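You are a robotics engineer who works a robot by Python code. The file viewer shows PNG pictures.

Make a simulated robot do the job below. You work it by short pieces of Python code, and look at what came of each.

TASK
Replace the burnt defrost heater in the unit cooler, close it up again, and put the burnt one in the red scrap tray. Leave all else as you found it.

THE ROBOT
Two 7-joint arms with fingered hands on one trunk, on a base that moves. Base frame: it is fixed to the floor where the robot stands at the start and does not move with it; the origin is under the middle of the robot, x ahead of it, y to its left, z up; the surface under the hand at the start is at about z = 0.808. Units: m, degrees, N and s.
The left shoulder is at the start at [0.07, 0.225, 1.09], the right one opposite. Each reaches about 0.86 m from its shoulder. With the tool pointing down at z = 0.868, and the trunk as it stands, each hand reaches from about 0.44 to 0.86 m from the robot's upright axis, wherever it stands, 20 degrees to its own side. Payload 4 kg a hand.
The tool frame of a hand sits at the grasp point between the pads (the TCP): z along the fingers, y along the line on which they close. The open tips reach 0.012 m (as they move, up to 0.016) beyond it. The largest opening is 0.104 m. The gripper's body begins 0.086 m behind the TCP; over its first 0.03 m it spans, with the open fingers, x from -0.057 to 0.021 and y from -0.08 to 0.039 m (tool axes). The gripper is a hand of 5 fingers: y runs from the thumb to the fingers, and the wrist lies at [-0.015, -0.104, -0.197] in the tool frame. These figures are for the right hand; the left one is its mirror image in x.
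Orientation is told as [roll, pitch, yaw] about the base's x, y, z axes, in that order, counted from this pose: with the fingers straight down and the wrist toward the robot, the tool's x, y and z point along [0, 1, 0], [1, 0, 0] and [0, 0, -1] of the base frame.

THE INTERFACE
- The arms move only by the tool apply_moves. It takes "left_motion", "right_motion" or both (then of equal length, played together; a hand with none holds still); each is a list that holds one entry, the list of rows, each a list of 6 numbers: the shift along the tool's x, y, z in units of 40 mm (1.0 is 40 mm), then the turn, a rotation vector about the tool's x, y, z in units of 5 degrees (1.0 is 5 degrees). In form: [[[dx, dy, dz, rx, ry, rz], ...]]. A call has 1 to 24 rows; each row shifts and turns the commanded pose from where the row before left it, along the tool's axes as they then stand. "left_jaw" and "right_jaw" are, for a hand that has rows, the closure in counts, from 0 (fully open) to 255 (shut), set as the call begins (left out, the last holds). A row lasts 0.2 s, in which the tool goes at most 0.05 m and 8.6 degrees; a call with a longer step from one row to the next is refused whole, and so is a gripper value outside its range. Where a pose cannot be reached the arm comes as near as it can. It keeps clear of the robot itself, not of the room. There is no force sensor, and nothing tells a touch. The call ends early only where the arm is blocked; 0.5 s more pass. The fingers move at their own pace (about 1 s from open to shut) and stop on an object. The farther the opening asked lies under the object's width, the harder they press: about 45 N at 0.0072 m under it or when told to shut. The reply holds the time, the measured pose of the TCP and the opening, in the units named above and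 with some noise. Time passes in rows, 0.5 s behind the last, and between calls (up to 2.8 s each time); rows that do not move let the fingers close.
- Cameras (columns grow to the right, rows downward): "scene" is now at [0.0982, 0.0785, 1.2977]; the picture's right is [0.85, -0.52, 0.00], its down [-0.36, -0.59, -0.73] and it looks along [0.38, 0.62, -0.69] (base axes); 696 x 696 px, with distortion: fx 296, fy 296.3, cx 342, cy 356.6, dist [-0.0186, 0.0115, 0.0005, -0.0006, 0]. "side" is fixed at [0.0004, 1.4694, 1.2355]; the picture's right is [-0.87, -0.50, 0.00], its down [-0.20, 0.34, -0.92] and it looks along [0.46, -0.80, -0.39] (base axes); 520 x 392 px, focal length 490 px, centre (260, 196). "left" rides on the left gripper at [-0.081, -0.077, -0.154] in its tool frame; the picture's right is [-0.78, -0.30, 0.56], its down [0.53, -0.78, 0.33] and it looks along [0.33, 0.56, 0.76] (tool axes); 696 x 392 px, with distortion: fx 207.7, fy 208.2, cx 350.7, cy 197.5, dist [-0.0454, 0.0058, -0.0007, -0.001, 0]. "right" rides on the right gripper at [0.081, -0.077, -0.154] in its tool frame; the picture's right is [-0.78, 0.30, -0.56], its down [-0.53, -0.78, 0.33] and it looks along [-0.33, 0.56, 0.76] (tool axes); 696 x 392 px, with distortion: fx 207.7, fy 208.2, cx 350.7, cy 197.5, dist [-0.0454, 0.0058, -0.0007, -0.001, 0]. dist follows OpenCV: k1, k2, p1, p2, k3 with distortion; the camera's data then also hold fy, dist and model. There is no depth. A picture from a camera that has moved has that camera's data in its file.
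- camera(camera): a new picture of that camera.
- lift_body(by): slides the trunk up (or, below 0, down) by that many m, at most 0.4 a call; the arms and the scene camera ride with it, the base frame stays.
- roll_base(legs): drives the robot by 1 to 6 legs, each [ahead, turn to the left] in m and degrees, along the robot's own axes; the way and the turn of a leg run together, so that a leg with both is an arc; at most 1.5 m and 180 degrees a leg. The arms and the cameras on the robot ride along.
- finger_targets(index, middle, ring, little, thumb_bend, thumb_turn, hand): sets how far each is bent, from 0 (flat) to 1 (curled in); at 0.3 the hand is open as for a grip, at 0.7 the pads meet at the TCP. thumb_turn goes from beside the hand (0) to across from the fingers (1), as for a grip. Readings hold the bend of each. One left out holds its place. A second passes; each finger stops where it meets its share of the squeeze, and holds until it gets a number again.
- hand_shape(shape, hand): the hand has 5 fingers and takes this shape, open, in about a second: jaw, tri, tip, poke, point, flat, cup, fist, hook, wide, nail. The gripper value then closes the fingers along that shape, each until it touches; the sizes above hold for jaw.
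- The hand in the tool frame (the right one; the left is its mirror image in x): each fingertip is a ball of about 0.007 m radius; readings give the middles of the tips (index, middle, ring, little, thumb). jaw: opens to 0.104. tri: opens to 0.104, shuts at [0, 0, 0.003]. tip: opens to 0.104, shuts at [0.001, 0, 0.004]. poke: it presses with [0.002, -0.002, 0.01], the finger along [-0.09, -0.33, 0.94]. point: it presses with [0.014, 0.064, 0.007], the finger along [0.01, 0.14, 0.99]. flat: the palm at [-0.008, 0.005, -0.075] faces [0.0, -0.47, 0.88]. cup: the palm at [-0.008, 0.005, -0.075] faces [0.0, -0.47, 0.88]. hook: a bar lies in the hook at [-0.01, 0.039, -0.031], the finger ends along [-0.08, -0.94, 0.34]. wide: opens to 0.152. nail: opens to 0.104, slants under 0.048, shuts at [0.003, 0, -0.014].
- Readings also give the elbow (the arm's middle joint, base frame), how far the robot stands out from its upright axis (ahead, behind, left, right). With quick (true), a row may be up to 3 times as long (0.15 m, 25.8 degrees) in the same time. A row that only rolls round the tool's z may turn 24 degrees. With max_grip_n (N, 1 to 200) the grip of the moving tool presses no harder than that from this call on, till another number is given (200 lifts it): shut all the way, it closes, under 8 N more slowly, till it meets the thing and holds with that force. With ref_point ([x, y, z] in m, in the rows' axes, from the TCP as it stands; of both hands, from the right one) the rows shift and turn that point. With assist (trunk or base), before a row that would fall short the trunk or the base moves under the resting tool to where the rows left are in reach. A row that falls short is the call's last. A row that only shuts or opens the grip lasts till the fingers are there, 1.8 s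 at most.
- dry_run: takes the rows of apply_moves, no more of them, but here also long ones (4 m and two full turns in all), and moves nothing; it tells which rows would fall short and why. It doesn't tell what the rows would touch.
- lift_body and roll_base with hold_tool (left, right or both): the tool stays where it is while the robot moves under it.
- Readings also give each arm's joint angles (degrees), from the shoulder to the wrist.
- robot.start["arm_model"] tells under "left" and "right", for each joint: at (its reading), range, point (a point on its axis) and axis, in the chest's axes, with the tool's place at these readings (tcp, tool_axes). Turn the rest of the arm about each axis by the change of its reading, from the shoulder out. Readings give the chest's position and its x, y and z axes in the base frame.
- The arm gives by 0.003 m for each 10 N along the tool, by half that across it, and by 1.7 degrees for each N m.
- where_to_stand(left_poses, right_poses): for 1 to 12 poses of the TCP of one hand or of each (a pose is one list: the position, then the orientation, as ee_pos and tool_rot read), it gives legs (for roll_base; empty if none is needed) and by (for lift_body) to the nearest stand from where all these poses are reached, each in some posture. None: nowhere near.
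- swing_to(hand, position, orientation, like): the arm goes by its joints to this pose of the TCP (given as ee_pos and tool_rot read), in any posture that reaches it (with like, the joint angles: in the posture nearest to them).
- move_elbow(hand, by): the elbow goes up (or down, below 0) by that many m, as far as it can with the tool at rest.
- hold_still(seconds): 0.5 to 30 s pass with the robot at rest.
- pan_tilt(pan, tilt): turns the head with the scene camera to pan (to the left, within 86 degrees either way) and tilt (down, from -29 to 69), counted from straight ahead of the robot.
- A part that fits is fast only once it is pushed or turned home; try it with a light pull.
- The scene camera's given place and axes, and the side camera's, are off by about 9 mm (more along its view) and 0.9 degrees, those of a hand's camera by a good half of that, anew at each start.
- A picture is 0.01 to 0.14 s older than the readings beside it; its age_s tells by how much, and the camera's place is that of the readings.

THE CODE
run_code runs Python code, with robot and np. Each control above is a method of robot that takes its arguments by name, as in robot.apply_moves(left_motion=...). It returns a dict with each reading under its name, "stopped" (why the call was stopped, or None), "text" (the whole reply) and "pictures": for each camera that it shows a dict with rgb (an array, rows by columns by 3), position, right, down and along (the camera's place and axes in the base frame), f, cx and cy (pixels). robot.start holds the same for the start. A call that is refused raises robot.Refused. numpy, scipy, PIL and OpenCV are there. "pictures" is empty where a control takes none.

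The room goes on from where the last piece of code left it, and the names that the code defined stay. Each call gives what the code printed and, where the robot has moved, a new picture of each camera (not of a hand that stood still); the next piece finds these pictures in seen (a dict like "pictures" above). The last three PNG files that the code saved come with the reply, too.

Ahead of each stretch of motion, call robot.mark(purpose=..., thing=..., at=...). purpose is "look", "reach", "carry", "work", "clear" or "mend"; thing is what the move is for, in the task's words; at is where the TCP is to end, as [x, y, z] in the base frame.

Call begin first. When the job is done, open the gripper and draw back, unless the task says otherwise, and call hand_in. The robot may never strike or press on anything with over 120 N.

Request:
begin()

```text
The code runs in /workdir/runs/start0.
t: 0.0
left_ee_pos: [0.313, 0.3568, 1.0237]
left_tool_rot: [0.0, 0.0, 0.1]
left_finger_gap: 0.1037
left_shape: jaw
left_bend: [0.3, 0.3, 0.3, 0.3, 0.3, 0.97]
left_fingertips: [[-0.006, 0.058, 0.0027], [0.0112, 0.0583, 0.0041], [0.0274, 0.0615, 0.0003], [0.0434, 0.057, -0.0195], [0.0003, -0.0591, 0.0021]]
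left_joint angles: [67.0, 117.9, -37.9, 143.5, 101.2, -68.2, 35.5]
left_elbow: [-0.0564, 0.525, 1.1616]
right_ee_pos: [0.4346, 0.0727, 0.9513]
right_tool_rot: [0.0, 0.0, 0.0]
right_finger_gap: 0.1035
right_shape: jaw
right_bend: [0.3, 0.3, 0.3, 0.3, 0.3, 0.97]
right_fingertips: [[0.0068, 0.0572, 0.0032], [-0.0109, 0.0588, 0.0037], [-0.028, 0.0587, 0.0003], [-0.0435, 0.0567, -0.0188], [-0.0007, -0.0599, 0.0016]]
right_joint angles: [106.7, 7.1, -93.5, 112.6, -110.9, 92.3, -74.3]
right_elbow: [0.3856, -0.2443, 1.1851]
trunk travel left (down, up): [-0.585, 0.355]
robot x, y, heading: [-0.0004, -0.0018, -0.1]
stands out: [0.511, 0.27, 0.601, 0.308]
chest position: [0.0, 0.0004, 1.0896]
chest axes: [[1.0, 0.0, -0.0001], [0.0, 1.0, -0.0002], [0.0001, 0.0002, 1.0]]
head pan, tilt: [58.4, 43.5]
at 0 s; pictures: scene, right, left, side
```

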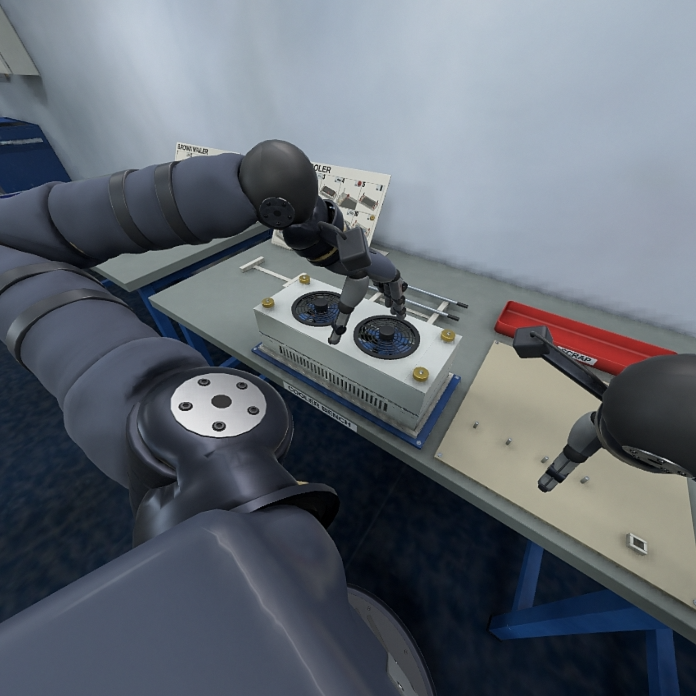

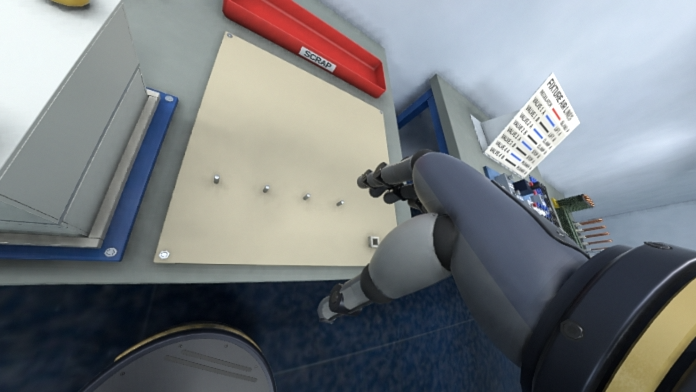

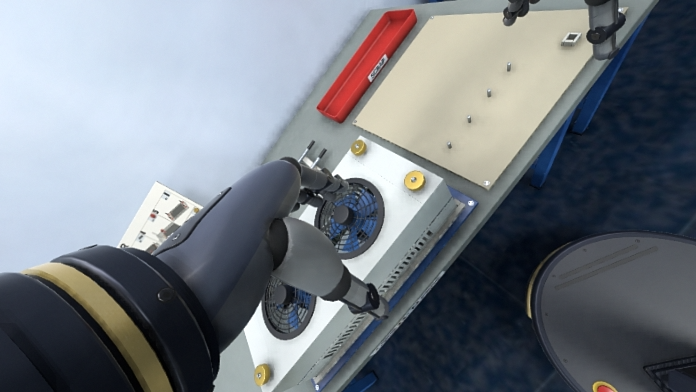

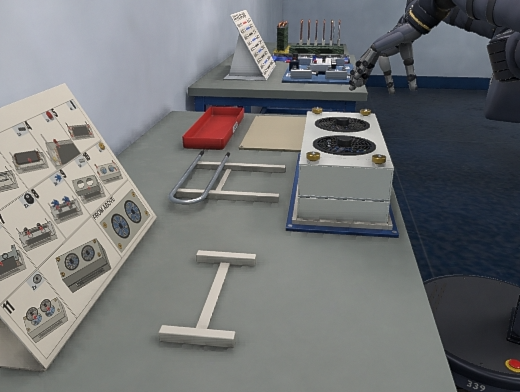

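```python
from PIL import Image
import cv2, os
print(os.getcwd())
print(robot.start.keys())
for k,v in robot.start['pictures'].items():
    print(k,{a:(b if a!='rgb' else b.shape) for a,b in v.items()})
def save(rgb,name,box=None,s=3):
    im=Image.fromarray(rgb)
    if box: im=im.crop(box)
    im=im.resize((int(im.width*s),int(im.height*s)),Image.LANCZOS)
    im.save(name)
P=robot.start['pictures']
save(P['side']['rgb'],'a.png',(0,70,200,392),4)
save(P['scene']['rgb'],'b.png',(220,130,520,460),4)
save(P['side']['rgb'],'c.png',(140,80,420,360),4)
print(robot.start['arm_model'])
```

```text
/workdir/runs/start0
dict_keys(['stopped', 'text', 't', 'left_ee_pos', 'left_tool_rot', 'left_finger_gap', 'left_shape', 'left_bend', 'left_fingertips', 'left_joint angles', 'left_elbow', 'right_ee_pos', 'right_tool_rot', 'right_finger_gap', 'right_shape', 'right_bend', 'right_fingertips', 'right_joint angles', 'right_elbow', 'trunk travel left (down, up)', 'robot x, y, heading', 'stands out', 'chest position', 'chest axes', 'head pan, tilt', 'pictures', 'arm_model'])
scene {'position': array([0.0982, 0.0785, 1.2977]), 'right': array([ 0.8516, -0.5242,  0.    ]), 'down': array([-0.3607, -0.5859, -0.7257]), 'along': array([ 0.3805,  0.618 , -0.688 ]), 'f': 296.0, 'cx': 342.0, 'cy': 356.6, 'fy': 296.3, 'dist': array([-0.0186,  0.0115,  0.0005, -0.0006,  0.    ]), 'model': 'radial', 'age_s': 0.052, 'rgb': (696, 696, 3)}
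right {'position': array([0.3576, 0.1528, 1.1049]), 'right': array([ 0.2972, -0.7755,  0.557 ]), 'down': array([-0.7759, -0.5362, -0.3325]), 'along': array([ 0.5565, -0.3333, -0.7611]), 'f': 207.7, 'cx': 350.7, 'cy': 197.5, 'fy': 208.2, 'dist': array([-0.0454,  0.0058, -0.0007, -0.001 ,  0.    ]), 'model': 'radial', 'age_s': 0.015, 'rgb': (392, 696, 3)}
left {'position': array([0.2352, 0.2747, 1.1777]), 'right': array([-0.2964, -0.7757, -0.5572]), 'down': array([-0.7763,  0.5355, -0.3325]), 'along': array([ 0.5562,  0.334 , -0.7609]), 'f': 207.7, 'cx': 350.7, 'cy': 197.5, 'fy': 208.2, 'dist': array([-0.0454,  0.0058, -0.0007, -0.001 ,  0.    ]), 'model': 'radial', 'age_s': 0.026, 'rgb': (392, 696, 3)}
side {'position': array([4.0000e-04, 1.4694e+00, 1.2355e+00]), 'right': array([-0.8654, -0.5011,  0.    ]), 'down': array([-0.1952,  0.3371, -0.921 ]), 'along': array([ 0.4615, -0.797 , -0.3896]), 'f': 490.5, 'cx': 260.0, 'cy': 196.0, 'age_s': 0.054, 'rgb': (392, 520, 3)}
{'left': {'at': [67.01, 117.94, -37.94, 143.46, 101.21, -68.2, 35.45], 'range': [[-66.0, 170.0], [-23.0, 147.0], [-147.0, 147.0], [2.0, 144.0], [-164.0, 164.0], [-115.0, 115.0], [-172.0, 172.0]], 'point': [[0.0699, 0.1548, 0.0001], [0.0699, 0.2248, 0.0001], [0.0272, 0.3122, 0.0183], [-0.0563, 0.5221, 0.0708], [0.0336, 0.4838, 0.097], [0.2081, 0.3704, 0.1306], [0.2412, 0.3704, 0.0866]], 'axis': [[0.0, -1.0, -0.0002], [0.3905, -0.0002, 0.9206], [0.4314, -0.8834, -0.1832], [0.4014, 0.3698, -0.838], [-0.8277, 0.5382, -0.1589], [-0.4628, -0.8148, -0.3492], [-0.6022, -0.0001, 0.7984]], 'slides': [False, False, False, False, False, False, False], 'tcp': [0.3126, 0.3554, -0.0666], 'tool_axes': [[-0.0003, 1.0, -0.0001], [1.0, 0.0003, 0.0004], [0.0004, -0.0001, -1.0]]}, 'right': {'at': [106.72, 7.06, -93.52, 112.59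, -110.87, 92.27, -74.27], 'range': [[-66.0, 170.0], [-23.0, 147.0], [-147.0, 147.0], [2.0, 144.0], [-164.0, 164.0], [-115.0, 115.0], [-172.0, 172.0]], 'point': [[0.0699, -0.1552, 0.0], [0.0699, -0.2252, 0.0], [0.164, -0.2374, 0.0283], [0.3862, -0.246, 0.0938], [0.381, -0.1453, 0.0859], [0.3304, 0.0575, 0.0583], [0.3635, 0.0575, 0.0143]], 'axis': [[0.0, -1.0, -0.0002], [0.2878, 0.0002, -0.9577], [0.9504, -0.123, 0.2856], [-0.2801, 0.0607, 0.9581], [-0.2402, 0.9618, -0.1312], [-0.7687, -0.271, -0.5794], [0.6019, 0.0001, -0.7986]], 'slides': [False, False, False, False, False, False, False], 'tcp': [0.4348, 0.0725, -0.139], 'tool_axes': [[0.0, 1.0, 0.0002], [1.0, 0.0, 0.0], [0.0, 0.0002, -1.0]]}}
at 0 s; pictures: a.png, b.png, c.png
```

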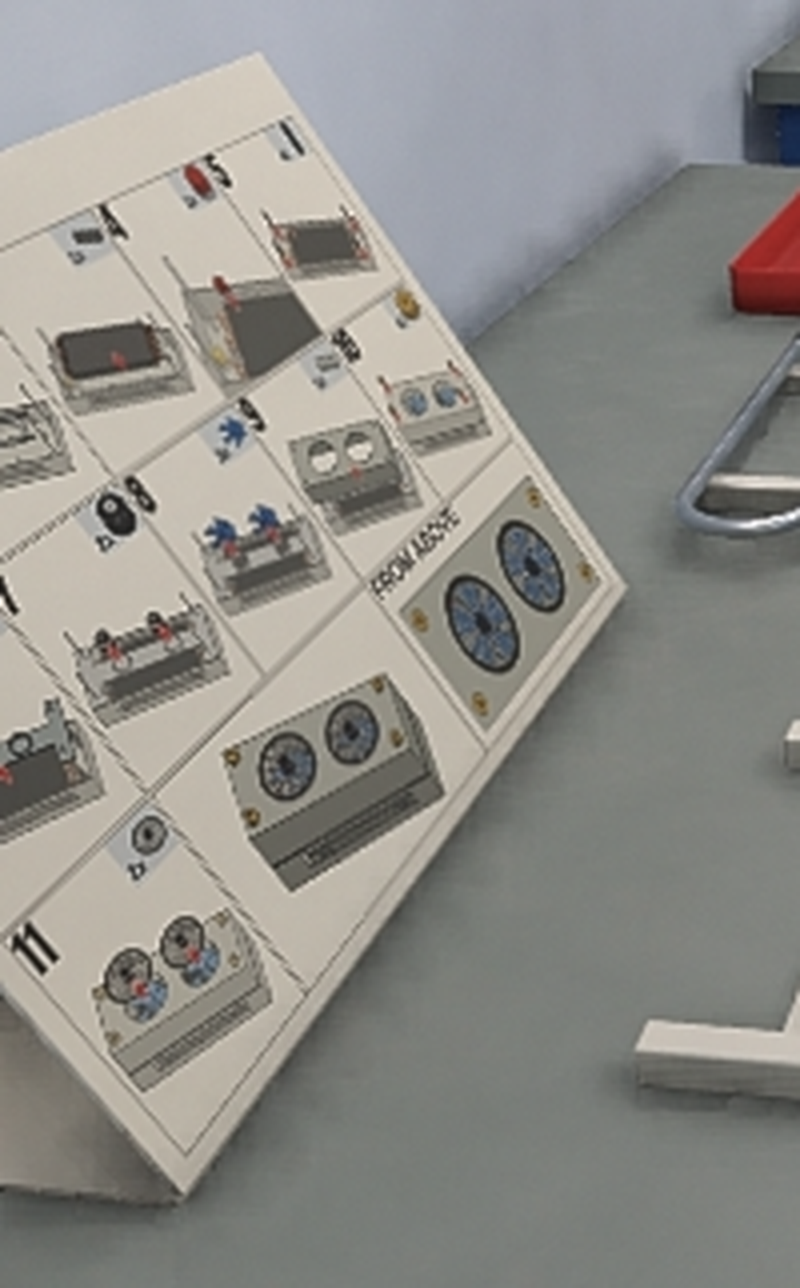

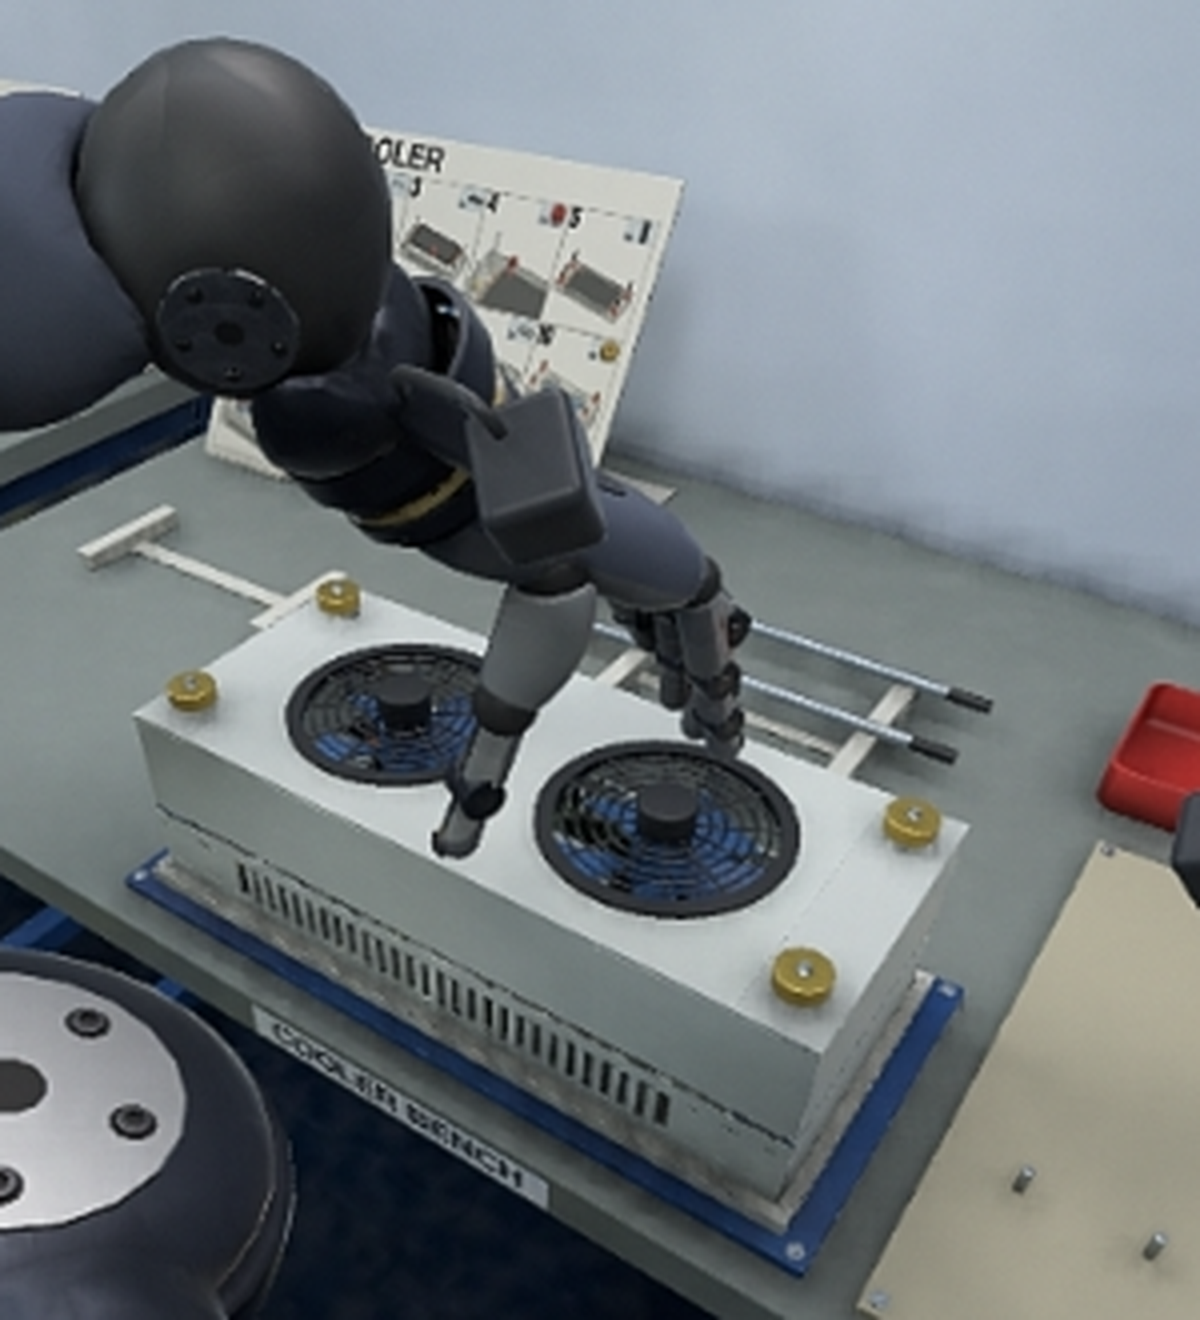

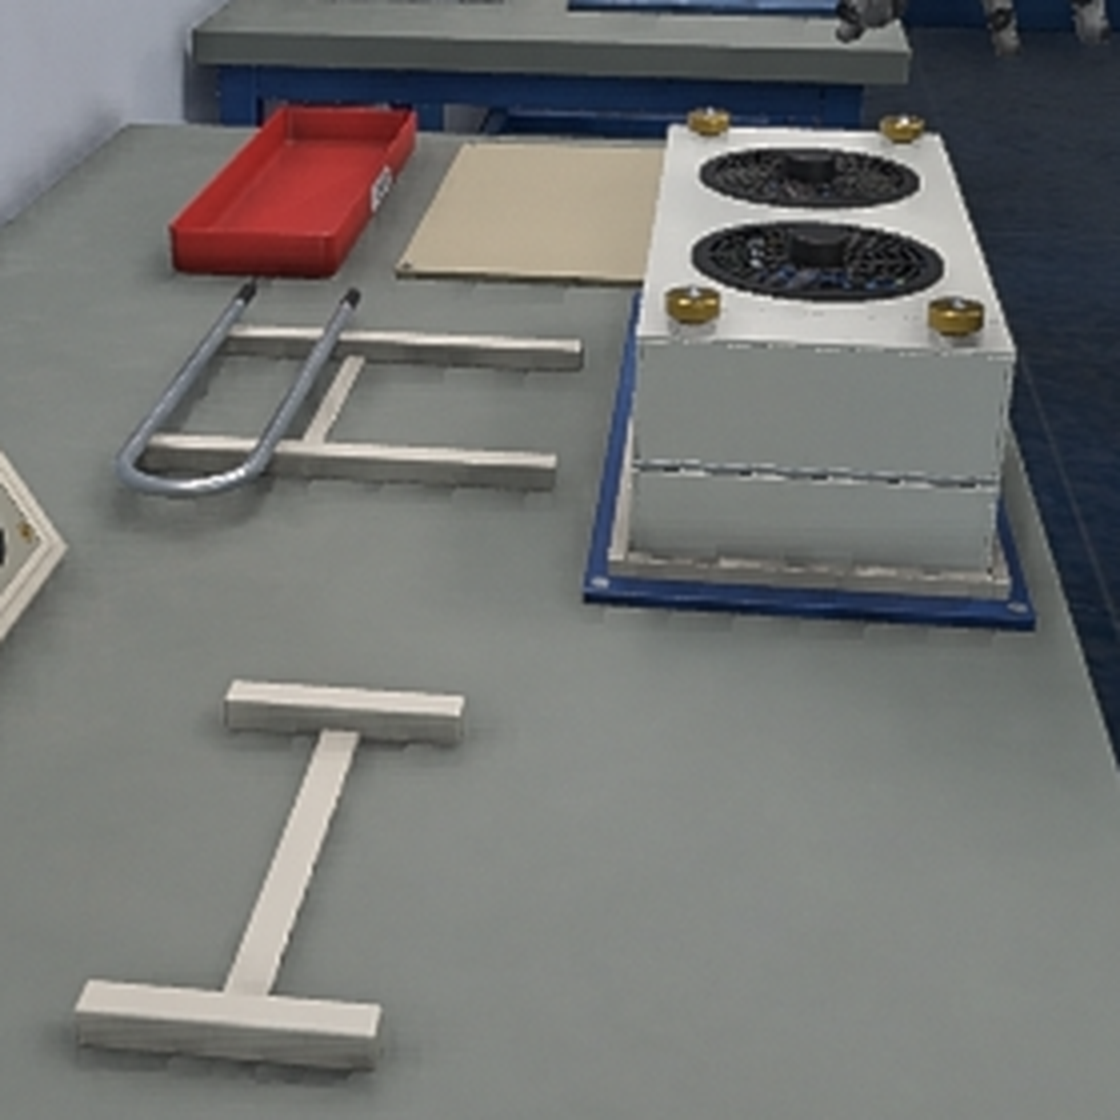

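```python
from scipy.spatial.transform import Rotation as Rot
from scipy.optimize import least_squares
from PIL import ImageDraw
np.set_printoptions(precision=4,suppress=True,linewidth=160)
def Kd(c):
    K=np.array([[c['f'],0,c['cx']],[0,c.get('fy',c['f']),c['cy']],[0,0,1.]])
    return K,np.array(c.get('dist',np.zeros(5)),float)
def Rc(c): return np.array([c['right'],c['down'],c['along']],float).T
def ray(c,u,v):
    K,d=Kd(c)
    p=cv2.undistortPointsIter(np.array([[[u,v]]],float),K,d,None,None,(3,100,1e-9))[0,0]
    r=Rc(c)@np.array([p[0],p[1],1.]); return np.array(c['position'],float),r/np.linalg.norm(r)
def onz(c,u,v,z):
    o,r=ray(c,u,v); return o+r*(z-o[2])/r[2]
def proj(c,X):
    X=np.atleast_2d(np.array(X,float)); K,d=Kd(c)
    Y=(X-np.array(c['position']))@Rc(c)
    p,_=cv2.projectPoints(Y.reshape(-1,1,3),np.zeros(3),np.zeros(3),K,d); return p.reshape(-1,2)
def tri(obs):
    A=np.zeros((3,3));b=np.zeros(3)
    for c,u,v in obs:
        o,r=ray(c,u,v);M=np.eye(3)-np.outer(r,r);A+=M;b+=M@o
    X=np.linalg.solve(A,b)
    return X,[np.round(proj(c,X)[0]-[u,v],1) for c,u,v in obs]
S,SD,L,R=P['scene'],P['side'],P['left'],P['right']
print('nut FR',tri([(S,421,373),(SD,365.5,111.5),(L,414,180)]))
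print('nut BR',tri([(S,448,335),(SD,317,110),(L,358,147)]))
print('nut FL',tri([(S,268,302),(SD,379,158),(L,263,374)]))
print('nut BL',tri([(S,304.5,278.5),(SD,313,155.5)]))
print('pin1',tri([(S,475.5,424),(R,217,179),(L,450,145)]))
print('pin4',tri([(S,585,480),(R,340.5,202),(L,509,66)]))
print('board FL',tri([(S,439.5,455),(R,164,254),(L,487,183)]))
print('plate FR',tri([(S,418.5,442.5),(R,110,252),(L,471,203)]))
# card rectify
src=np.float32([[65,83],[157,217],[45,369],[-60,130]])
im=SD['rgb']
big=cv2.resize(im,None,fx=6,fy=6,interpolation=cv2.INTER_LANCZOS4)
Image.fromarray(big[90*6:270*6,0:160*6]).save('a.png')
save(L['rgb'],'b.png',(110,170,220,260),8)
save(R['rgb'],'c.png',(150,0,420,290),4)
```

```text
nut FR (array([0.3754, 0.289 , 0.9511]), [array([-0.7,  1.2]), array([1.4, 0.7]), array([-3.7, -3.4])])
nut BR (array([0.4862, 0.3355, 0.9491]), [array([-0.3,  1.3]), array([1.5, 1.6]), array([-3.7, -3.2])])
nut FL (array([0.2407, 0.6107, 0.9471]), [array([-0.6,  3.1]), array([ 1.2, -0.3]), array([-4.4, -2.9])])
nut BL (array([0.3536, 0.6645, 0.9497]), [array([-0.4,  0.7]), array([-0.7, -0.7])])
pin1 (array([0.4614, 0.2091, 0.8376]), [array([-1. ,  2.3]), array([-2.5,  0. ]), array([-1.5, -2.8])])
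pin4 (array([0.5344, 0.0487, 0.8312]), [array([-0.5,  1.3]), array([-1.5,  1.4]), array([-1.7, -2.5])])
board FL (array([0.3689, 0.203 , 0.8275]), [array([-0.7,  1.7]), array([-2.8, -0.2]), array([-0.8, -2.2])])
plate FR (array([0.3529, 0.239 , 0.8298]), [array([-0.9,  1.7]), array([-3.5, -0.8]), array([-0.6, -2.2])])
at 0 s; pictures: a.png, b.png, c.png
```

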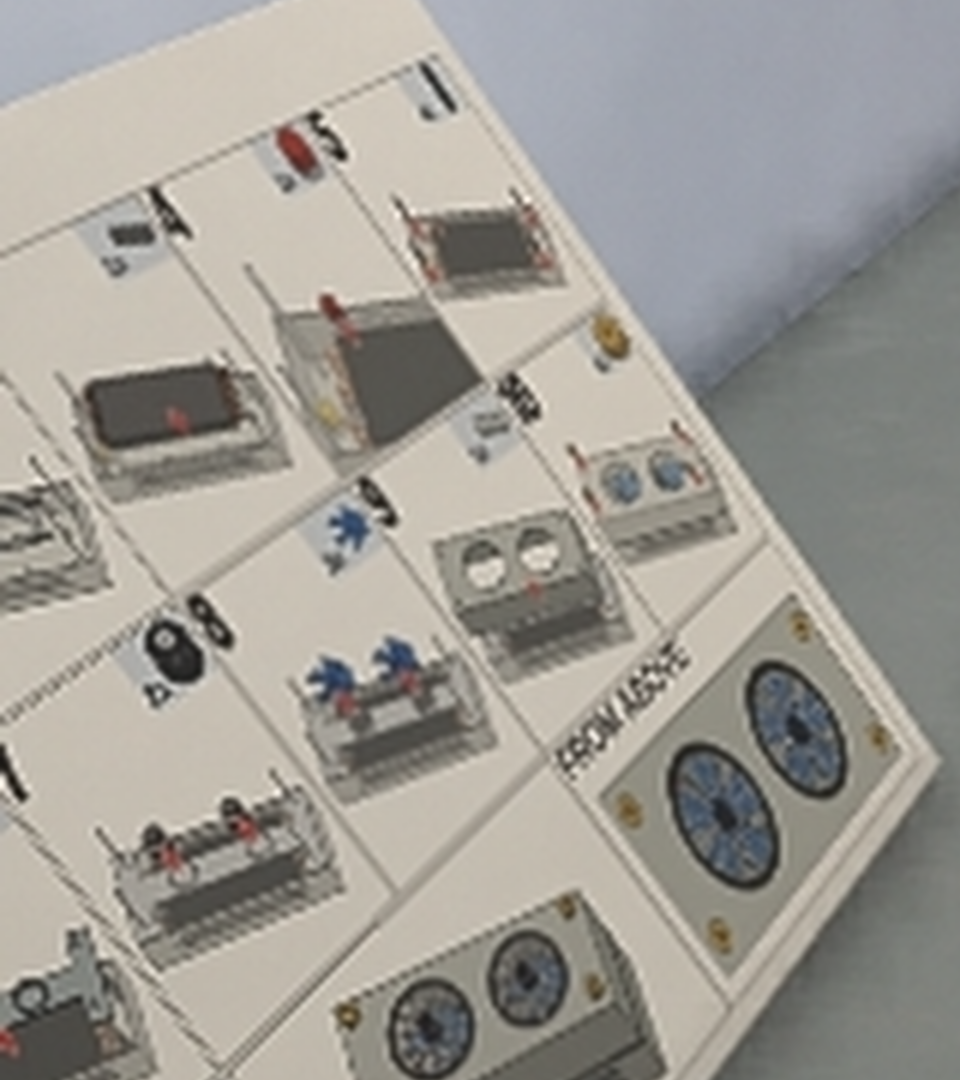

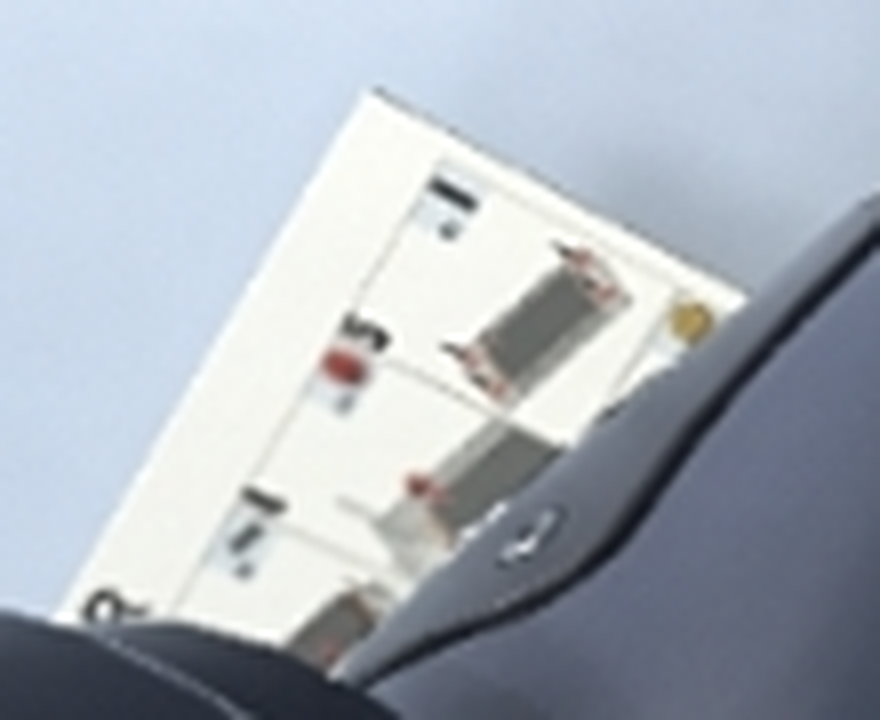

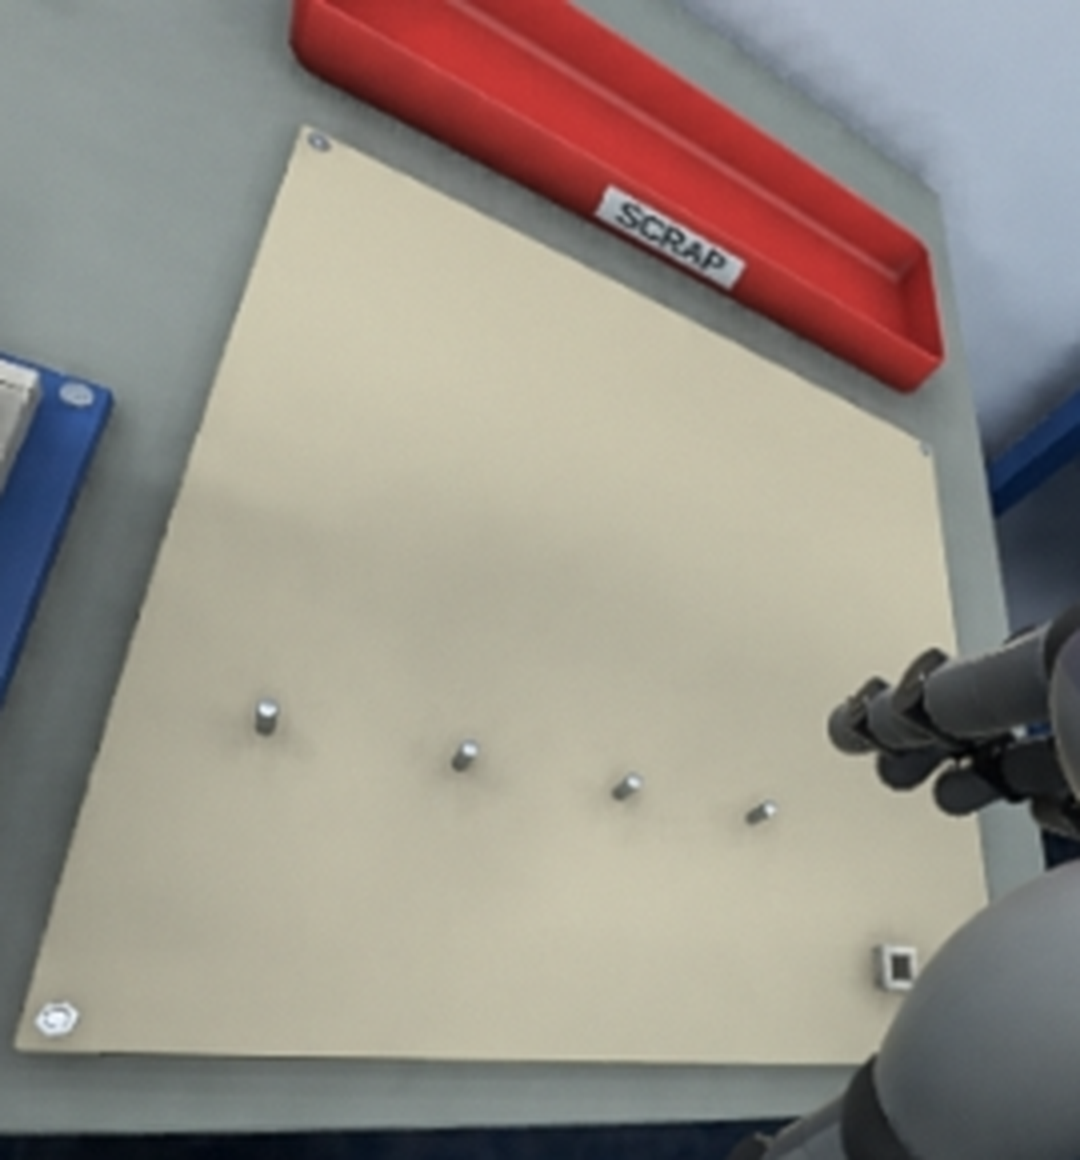

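```python
TH=np.radians(22.8)
def setTH(t):
    global TH,RB
    TH=t;RB=np.array([[np.cos(t),-np.sin(t),0],[np.sin(t),np.cos(t),0],[0,0,1]])
setTH(TH)
def W(p): return np.array(p,float)@RB.T   # bench->world
def B(p): return np.array(p,float)@RB     # world->bench
def ortho(c,z,ar,br,res=0.001,grid=0.05,name=None):
    a=np.arange(ar[1],ar[0],-res);b=np.arange(br[1],br[0],-res)
    A,Bb=np.meshgrid(a,b,indexing='ij')
    X=W(np.stack([A,Bb,np.full_like(A,z)],-1).reshape(-1,3))
    Y=(X-np.array(c['position']))@Rc(c)
    K,d=Kd(c)
    x=Y[:,0]/Y[:,2];y=Y[:,1]/Y[:,2];r2=x*x+y*y
    f=1+d[0]*r2+d[1]*r2*r2
    xd=x*f+2*d[2]*x*y+d[3]*(r2+2*x*x);yd=y*f+d[2]*(r2+2*y*y)+2*d[3]*x*y
    u=K[0,0]*xd+K[0,2];v=K[1,1]*yd+K[1,2]
    bad=(Y[:,2]<0.01)|(r2>6);u[bad]=-10;v[bad]=-10
    im=cv2.remap(c['rgb'],u.reshape(A.shape).astype('f4'),v.reshape(A.shape).astype('f4'),cv2.INTER_CUBIC)
    im=Image.fromarray(im)
    if grid:
        dr=ImageDraw.Draw(im,'RGBA')
        for g in np.arange(np.ceil(ar[0]/grid),ar[1]/grid)*grid:
            yy=(ar[1]-g)/res;dr.line([0,yy,im.width,yy],fill=(255,255,0,70));dr.text((2,yy),'%.3f'%g,fill=(255,0,255))
        for g in np.arange(np.ceil(br[0]/grid),br[1]/grid)*grid:
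            xx=(br[1]-g)/res;dr.line([xx,0,xx,im.height],fill=(255,255,0,70));dr.text((xx+2,2),'%.3f'%g,fill=(255,0,255))
    if name: im.save(name)
    return im
ortho(S,0.815,(0.3,1.1),(-0.5,1.1),name='a.png')
ortho(SD,0.815,(0.3,1.1),(-0.5,1.1),name='b.png')
ortho(R,0.82,(0.3,1.1),(-0.5,1.1),name='c.png')
print(B(tri([(S,390.5,175.5),(SD,65,83),(L,157,181)])[0]))
```

```text
[1.0338 0.509  1.0757]
at 0 s; pictures: a.png, b.png, c.png
```

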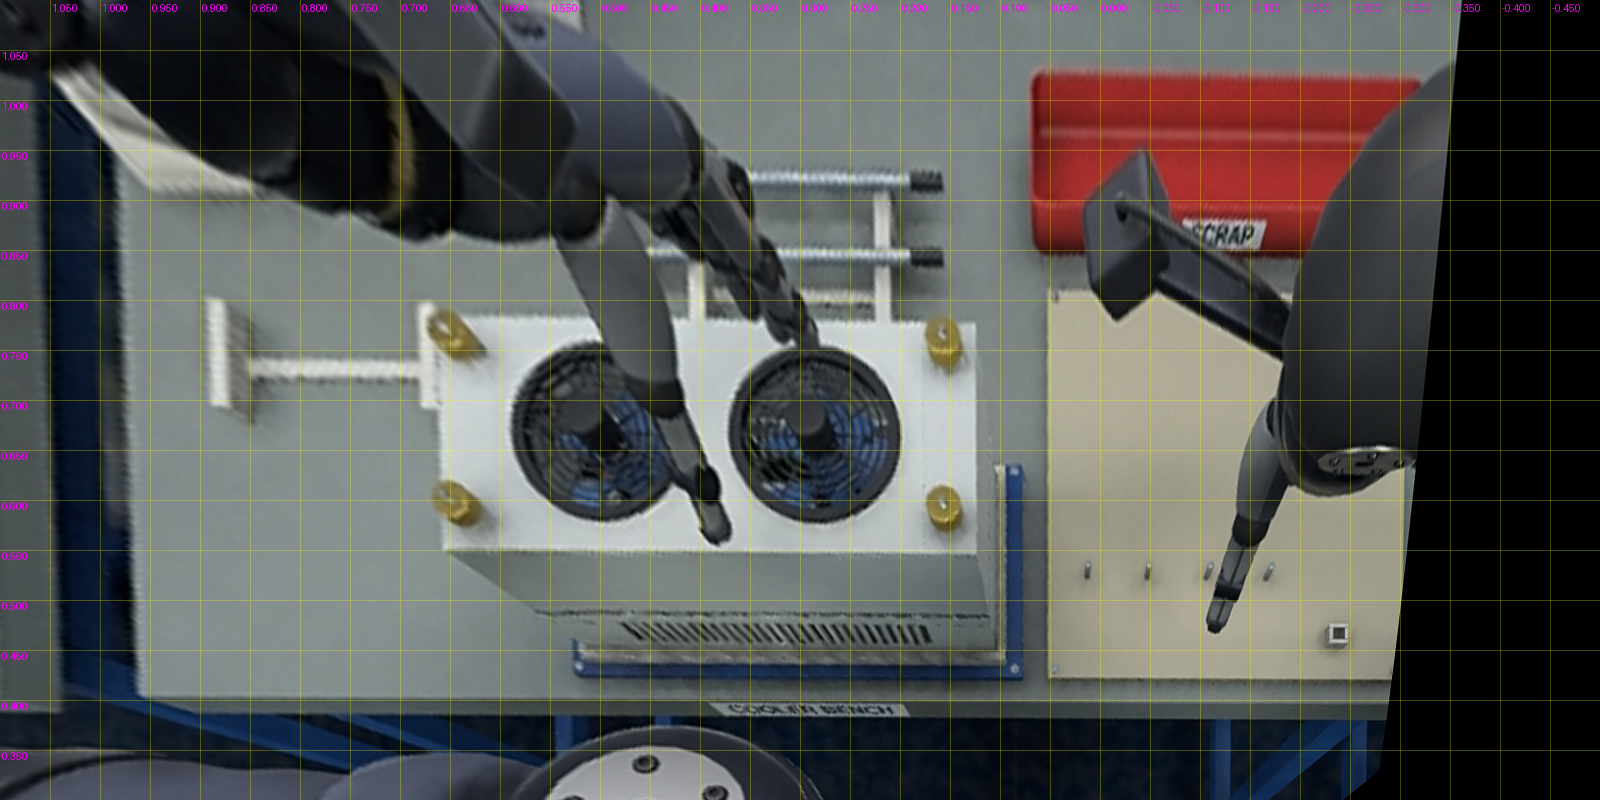

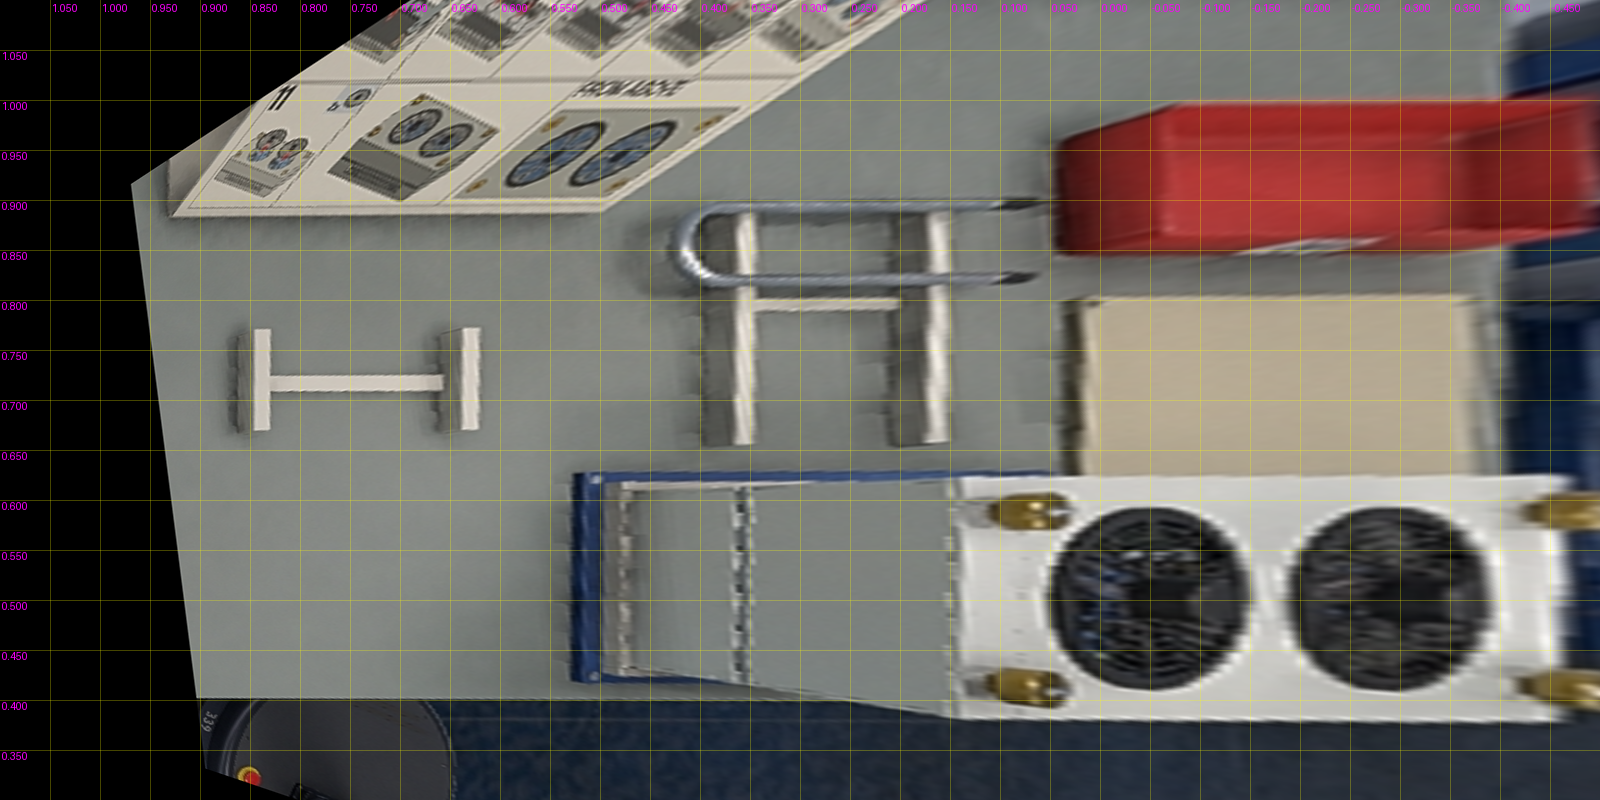

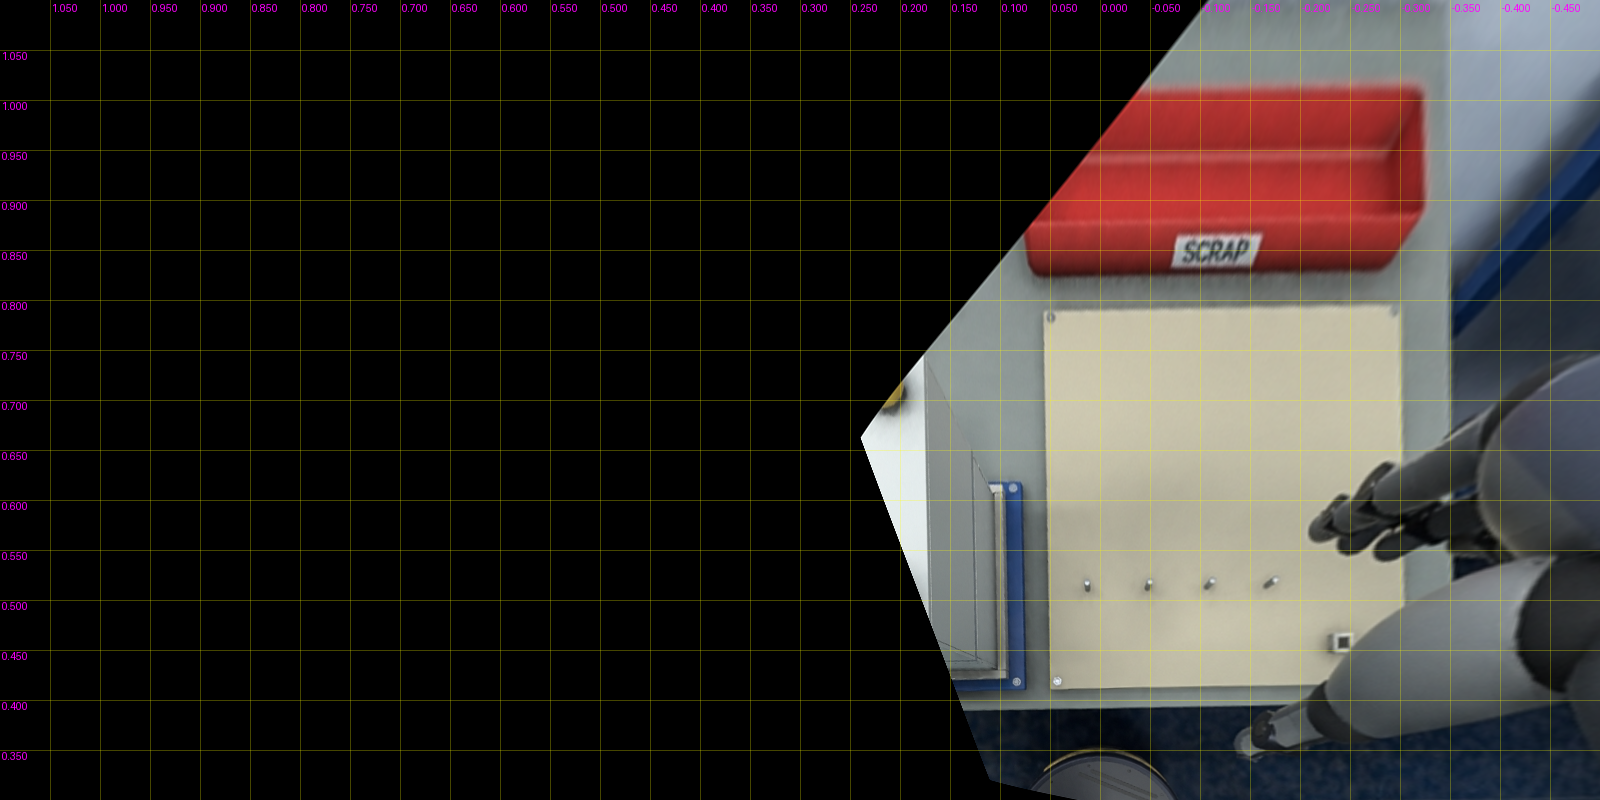

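```python
AM=robot.start['arm_model']
R0=np.array([[0,1,0],[1,0,0],[0,0,-1.]]).T
def rpy2R(rpy): return Rot.from_euler('xyz',rpy,degrees=True).as_matrix()@R0
def R2rpy(Rm): return Rot.from_matrix(Rm@R0.T).as_euler('xyz',degrees=True)
def rod(a,t):
    K=np.array([[0,-a[2],a[1]],[a[2],0,-a[0]],[-a[1],a[0],0]]);return np.eye(3)+np.sin(t)*K+(1-np.cos(t))*K@K
MD={h:dict(at=np.array(AM[h]['at']),rg=np.array(AM[h]['range']),pt=np.array(AM[h]['point']),ax=np.array(AM[h]['axis'])/np.linalg.norm(AM[h]['axis'],axis=1)[:,None],tcp=np.array(AM[h]['tcp']),R=np.array(AM[h]['tool_axes']).T) for h in AM}
def fk(h,q):
    m=MD[h];Rm=np.eye(3);t=np.zeros(3);pts=[];axs=[]
    for i in range(7):
        pts.append(Rm@m['pt'][i]+t);axs.append(Rm@m['ax'][i])
        Ri=rod(m['ax'][i],np.radians(q[i]-m['at'][i]));ti=m['pt'][i]-Ri@m['pt'][i]
        t=Rm@ti+t;Rm=Rm@Ri
    return Rm@m['tcp']+t,Rm@m['R'],np.array(pts),np.array(axs)
def ik(h,p,Rm,q0,it=60,mar=3):
    m=MD[h];q=np.array(q0,float);lo=m['rg'][:,0]+mar;hi=m['rg'][:,1]-mar
    q=np.clip(q,lo,hi)
    for k in range(it):
        pp,RR,pts,axs=fk(h,q)
        e=np.r_[p-pp,0.3*Rot.from_matrix(Rm@RR.T).as_rotvec()]
        if np.linalg.norm(e)<2e-4: return q,0.
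        J=np.r_[np.cross(axs,pp-pts).T,0.3*axs.T]
        fr=np.ones(7)
        for _ in range(3):
            Jf=J*fr;dq=Jf.T@np.linalg.solve(Jf@Jf.T+1e-4*np.eye(6),e)
            s=min(1,0.3/max(1e-9,abs(dq).max()));qn=q+np.degrees(dq*s)
            bad=((qn<lo)&(q<=lo+1e-6))|((qn>hi)&(q>=hi-1e-6))
            if not bad.any():break
            fr[bad]=0
        q=np.clip(qn,lo,hi)
    return q,np.linalg.norm(e)
def Rb(yaw=0,pitch=0,roll=0): # orientation in bench/chest frame: tilt in hand frame, then yaw
    return Rot.from_euler('xyz',[roll,pitch,yaw],degrees=True).as_matrix()@R0
qR=np.array([60,30,-40,100,-60,40,-30.]);
def yawrange(h,p,q0):
    q,e=ik(h,p,Rb(30 if h=='right' else -30),q0,200)
    y0=30 if h=='right' else -30
    if e>1e-3: return None
    out=[]
    for s in(-1,1):
        qq=q.copy();y=y0
        while abs(y-y0)<300:
            q2,e=ik(h,p,Rb(y+5*s),qq)
            if e>1e-3 or abs(q2-qq).max()>30:break
            qq=q2;y+=5*s
        out.append(y)
    return out,np.round(q)
for ab in (0,0.05,0.1):
  for zc in (1.09,1.2,1.3,1.4):
    print(ab,zc,[yawrange('right',np.array([a-ab,-0.178,0.95-zc]),MD['right']['at']) for a in (0.46,0.58)])
```

```text
0 1.09 [([-270, 45], array([ 106.,   64.,  -96.,  129., -102.,   62., -140.])), ([-145, 35], array([ 103.,   51.,  -97.,  103.,  -96.,   57., -155.]))]
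0 1.2 [([-270, 50], array([  99.,   63., -112.,  129., -123.,   49., -131.])), ([-270, 40], array([  97.,   50., -109.,  103., -108.,   42., -148.]))]
0 1.3 [([-270, 55], array([  91.,   57., -123.,  122., -145.,   39., -116.])), ([-270, 40], array([  92.,   45., -121.,   97., -121.,   29., -136.]))]
0 1.4 [([20, 60], array([  71.,   53., -116.,  110., -161.,   35., -111.])), ([-135, 40], array([  83.,   37., -127.,   86., -139.,   18., -119.]))]
0.05 1.09 [([20, 50], array([ 107.,   69.,  -95.,  139., -103.,   65., -135.])), ([-270, 40], array([ 104.,   57.,  -97.,  114.,  -99.,   59., -148.]))]
0.05 1.2 [([20, 55], array([  99.,   68., -113.,  139., -129.,   52., -125.])), ([-270, 45], array([  98.,   56., -110.,  114., -115.,   45., -140.]))]
0.05 1.3 [([-270, 60], array([  91.,   61., -126.,  132., -154.,   44., -110.])), ([-270, 50], array([  92.,   50., -121.,  108., -132.,   33., -127.]))]
0.05 1.4 [([25, 65], array([  40.,   59.,  -83.,  119., -161.,   44., -128.])), ([-270, 50], array([  81.,   43., -125.,   97., -152.,   25., -109.]))]
0.1 1.09 [None, ([-270, 45], array([ 105.,   62.,  -96.,  125., -101.,   61., -143.]))]
0.1 1.2 [None, ([-270, 50], array([  99.,   61., -111.,  125., -121.,   48., -133.]))]
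0.1 1.3 [([25, 65], array([  83.,   66., -122.,  140., -161.,   50., -109.])), ([-270, 55], array([  91.,   55., -122.,  119., -142.,   38., -119.]))]
0.1 1.4 [([30, 75], array([  -2.,   52.,  -41.,  126., -161.,   52., -152.])), ([15, 55], array([  78.,   49., -123.,  107., -161.,   31., -105.]))]
at 0 s; pictures: none, as the robot has not moved
```

```python
import pickle,time
from scipy.spatial.transform import Slerp
LOG=[]
def snap(cam,n=1,tag=''):
    rs=[robot.camera(camera=cam) for i in range(n)]
    cs=[r['pictures'][cam] for r in rs]
    c=dict(cs[-1])
    c['rgb']=np.clip(np.mean([x['rgb'].astype(float) for x in cs],0)+0.5,0,255).astype('u1')
    c['position']=np.mean([x['position'] for x in cs],0)
    Rm=Rot.from_matrix([Rc(x) for x in cs]).mean().as_matrix()
    c['right'],c['down'],c['along']=Rm.T
    c['cam']=cam;c['tag']=tag;c['rs']=[{k:v for k,v in r.items() if k!='pictures'} for r in rs]
    c['sd']=np.std([x['position'] for x in cs],0)
    LOG.append(c);c['id']=len(LOG)-1
    return c
t0=time.time()
c=snap('right',6,'start');print(time.time()-t0)
print(c['rs'][0]);print(c['sd'])
for r in c['rs']: print(r.get('t'),r.get('right_ee_pos'),r.get('right_tool_rot'),r.get('robot x, y, heading'))
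```

```text
2.9585344791412354
{'stopped': None, 'text': 'taken', 'taken': ''}
[0. 0. 0.]
None None None None
None None None None
None None None None
None None None None
None None None None
None None None None
at 0 s; pictures: none, as the robot has not moved
```

```python
a=robot.camera(camera='right')['pictures']['right'];b=robot.camera(camera='right')['pictures']['right']
print(np.std(a['rgb'].astype(float)-b['rgb']),a['position'],b['position'],P['right']['position'],a['age_s'])
LAST=robot.start
CMD={}
def meas(h,r=None):
    r=r or LAST
    return B(r[h+'_ee_pos']),RB.T@rpy2R(r[h+'_tool_rot'])
def sync(h=None):
    for k in ([h] if h else ['left','right']): CMD[k]=meas(k)
sync()
def rows_from(p,Rm,poses):
    rows=[]
    for p2,R2 in poses:
        d=Rm.T@(np.array(p2)-p);rv=Rot.from_matrix(Rm.T@R2).as_rotvec(degrees=True)
        rows.append([float(x) for x in np.r_[d/0.04,rv/5]]);p=np.array(p2,float);Rm=R2
    return rows
def seg(p,Rm,p2,R2,v=0.035,w=7.5,n=None,ease=True):
    p=np.array(p,float);p2=np.array(p2,float)
    rv=Rot.from_matrix(Rm.T@R2).as_rotvec();ang=np.degrees(np.linalg.norm(rv))
    if n is None: n=max(1,int(np.ceil(max(np.linalg.norm(p2-p)/v,ang/w)-1e-6)))
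    return [(p+(p2-p)*s,Rm@Rot.from_rotvec(rv*s).as_matrix()) for s in np.arange(1,n+1)/n]
def path(h,wps,start=None):
    p,Rm=start or CMD[h];out=[]
    for wp in wps:
        p2,R2=wp[0],wp[1];kw=wp[2] if len(wp)>2 else {}
        if R2 is None:R2=Rm
        if p2 is None:p2=p
        out+=seg(p,Rm,p2,R2,**kw);p,Rm=np.array(p2,float),R2
    return out
def st(r=None,hs=('left','right')):
    r=r or LAST
    for h in hs:
        p,Rm=meas(h,r)
        print(h,'p',p,'rpy',R2rpy(Rm).round(1),'err mm',((p-CMD[h][0])*1000).round(1),'deg',Rot.from_matrix(Rm@CMD[h][1].T).as_rotvec(degrees=True).round(1),'gap',r[h+'_finger_gap'],'q',r[h+'_joint angles'])
    print('t',r['t'],'stopped',r['stopped'],'chest',B(r['chest position']),'base',r['robot x, y, heading'])
def play(left=None,right=None,lj=None,rj=None,**kw):
    global LAST
    ps={k:list(v) for k,v in(('left',left),('right',right)) if v}
    n=max(len(v) for v in ps.values())
    for v in ps.values(): v+= [v[-1]]*(n-len(v))
    nch=int(np.ceil(n/24));sz=int(np.ceil(n/nch))
    for i in range(0,n,sz):
        a=dict(kw)
        for h,v in ps.items():
            a[h+'_motion']=[rows_from(*CMD[h],v[i:i+sz])]
            j=lj if h=='left' else rj
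            if j is not None and i==0:a[h+'_jaw']=int(round(j))
        LAST=robot.apply_moves(**a)
        for h,v in ps.items(): CMD[h]=v[i:i+sz][-1]
        bad=LAST['stopped'] or 'short' in LAST['text']
        if bad:
            print('!!',LAST['stopped'],LAST['text'][:600]);return False
    return True
def dry(left=None,right=None):
    a={}
    ps={k:list(v) for k,v in(('left',left),('right',right)) if v}
    n=max(len(v) for v in ps.values())
    for h,v in ps.items():
        v+=[v[-1]]*(n-len(v))
        if n>24: v=[v[i] for i in np.linspace(0,n-1,24).round().astype(int)]
        a[h+'_motion']=[rows_from(*CMD[h],v)]
    r=robot.dry_run(**a);print(r['text']);return r
def mark(purpose,thing,p): robot.mark(purpose=purpose,thing=thing,at=[float(x) for x in W(p)])
st()
dry(right=path('right',[((0.45,-0.15,1.0),Rb(0))]))
def wp(p,Rm): return [float(x) for x in np.r_[W(p),R2rpy(RB@Rm)]]
print(robot.where_to_stand(left_poses=[wp((0.46,0.475,0.95),Rb(0)),wp((0.725,0.76,0.85),Rb(0)),wp((0.8,0.38,0.84),Rb(0))],right_poses=[wp((0.46,0.12,0.95),Rb(0)),wp((0.46,-0.235,0.83),Rb(0)),wp((0.8,0.22,0.84),Rb(0))])['text'])
```

```text
2.4852482524611514 [0.3576 0.1528 1.1049] [0.3576 0.1528 1.1049] [0.3576 0.1528 1.1049] 0.015
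left p [0.4268 0.2076 1.0237] rpy [  0.    0.  -22.7] err mm [0. 0. 0.] deg [0. 0. 0.] gap 0.1037 q [67.0, 117.9, -37.9, 143.5, 101.2, -68.2, 35.5]
right p [ 0.4288 -0.1014  0.9513] rpy [  0.    0.  -22.8] err mm [0. 0. 0.] deg [0. 0. 0.] gap 0.1035 q [106.7, 7.1, -93.5, 112.6, -110.9, 92.3, -74.3]
t 0.0 stopped None chest [0.0002 0.0004 1.0896] base [-0.0004, -0.0018, -0.1]
every row is in reach
right fingertips at the last pose, as now bent (base frame): [[0.524, 0.064, 0.997], [0.532, 0.049, 0.996], [0.539, 0.033, 1.0], [0.543, 0.018, 1.019], [0.419, 0.013, 0.998]]
legs: [[0.0, 78.7], [0.3824, 0.0], [0.0, -63.7]]
by: -0.2
at 0 s; pictures: scene, side
```

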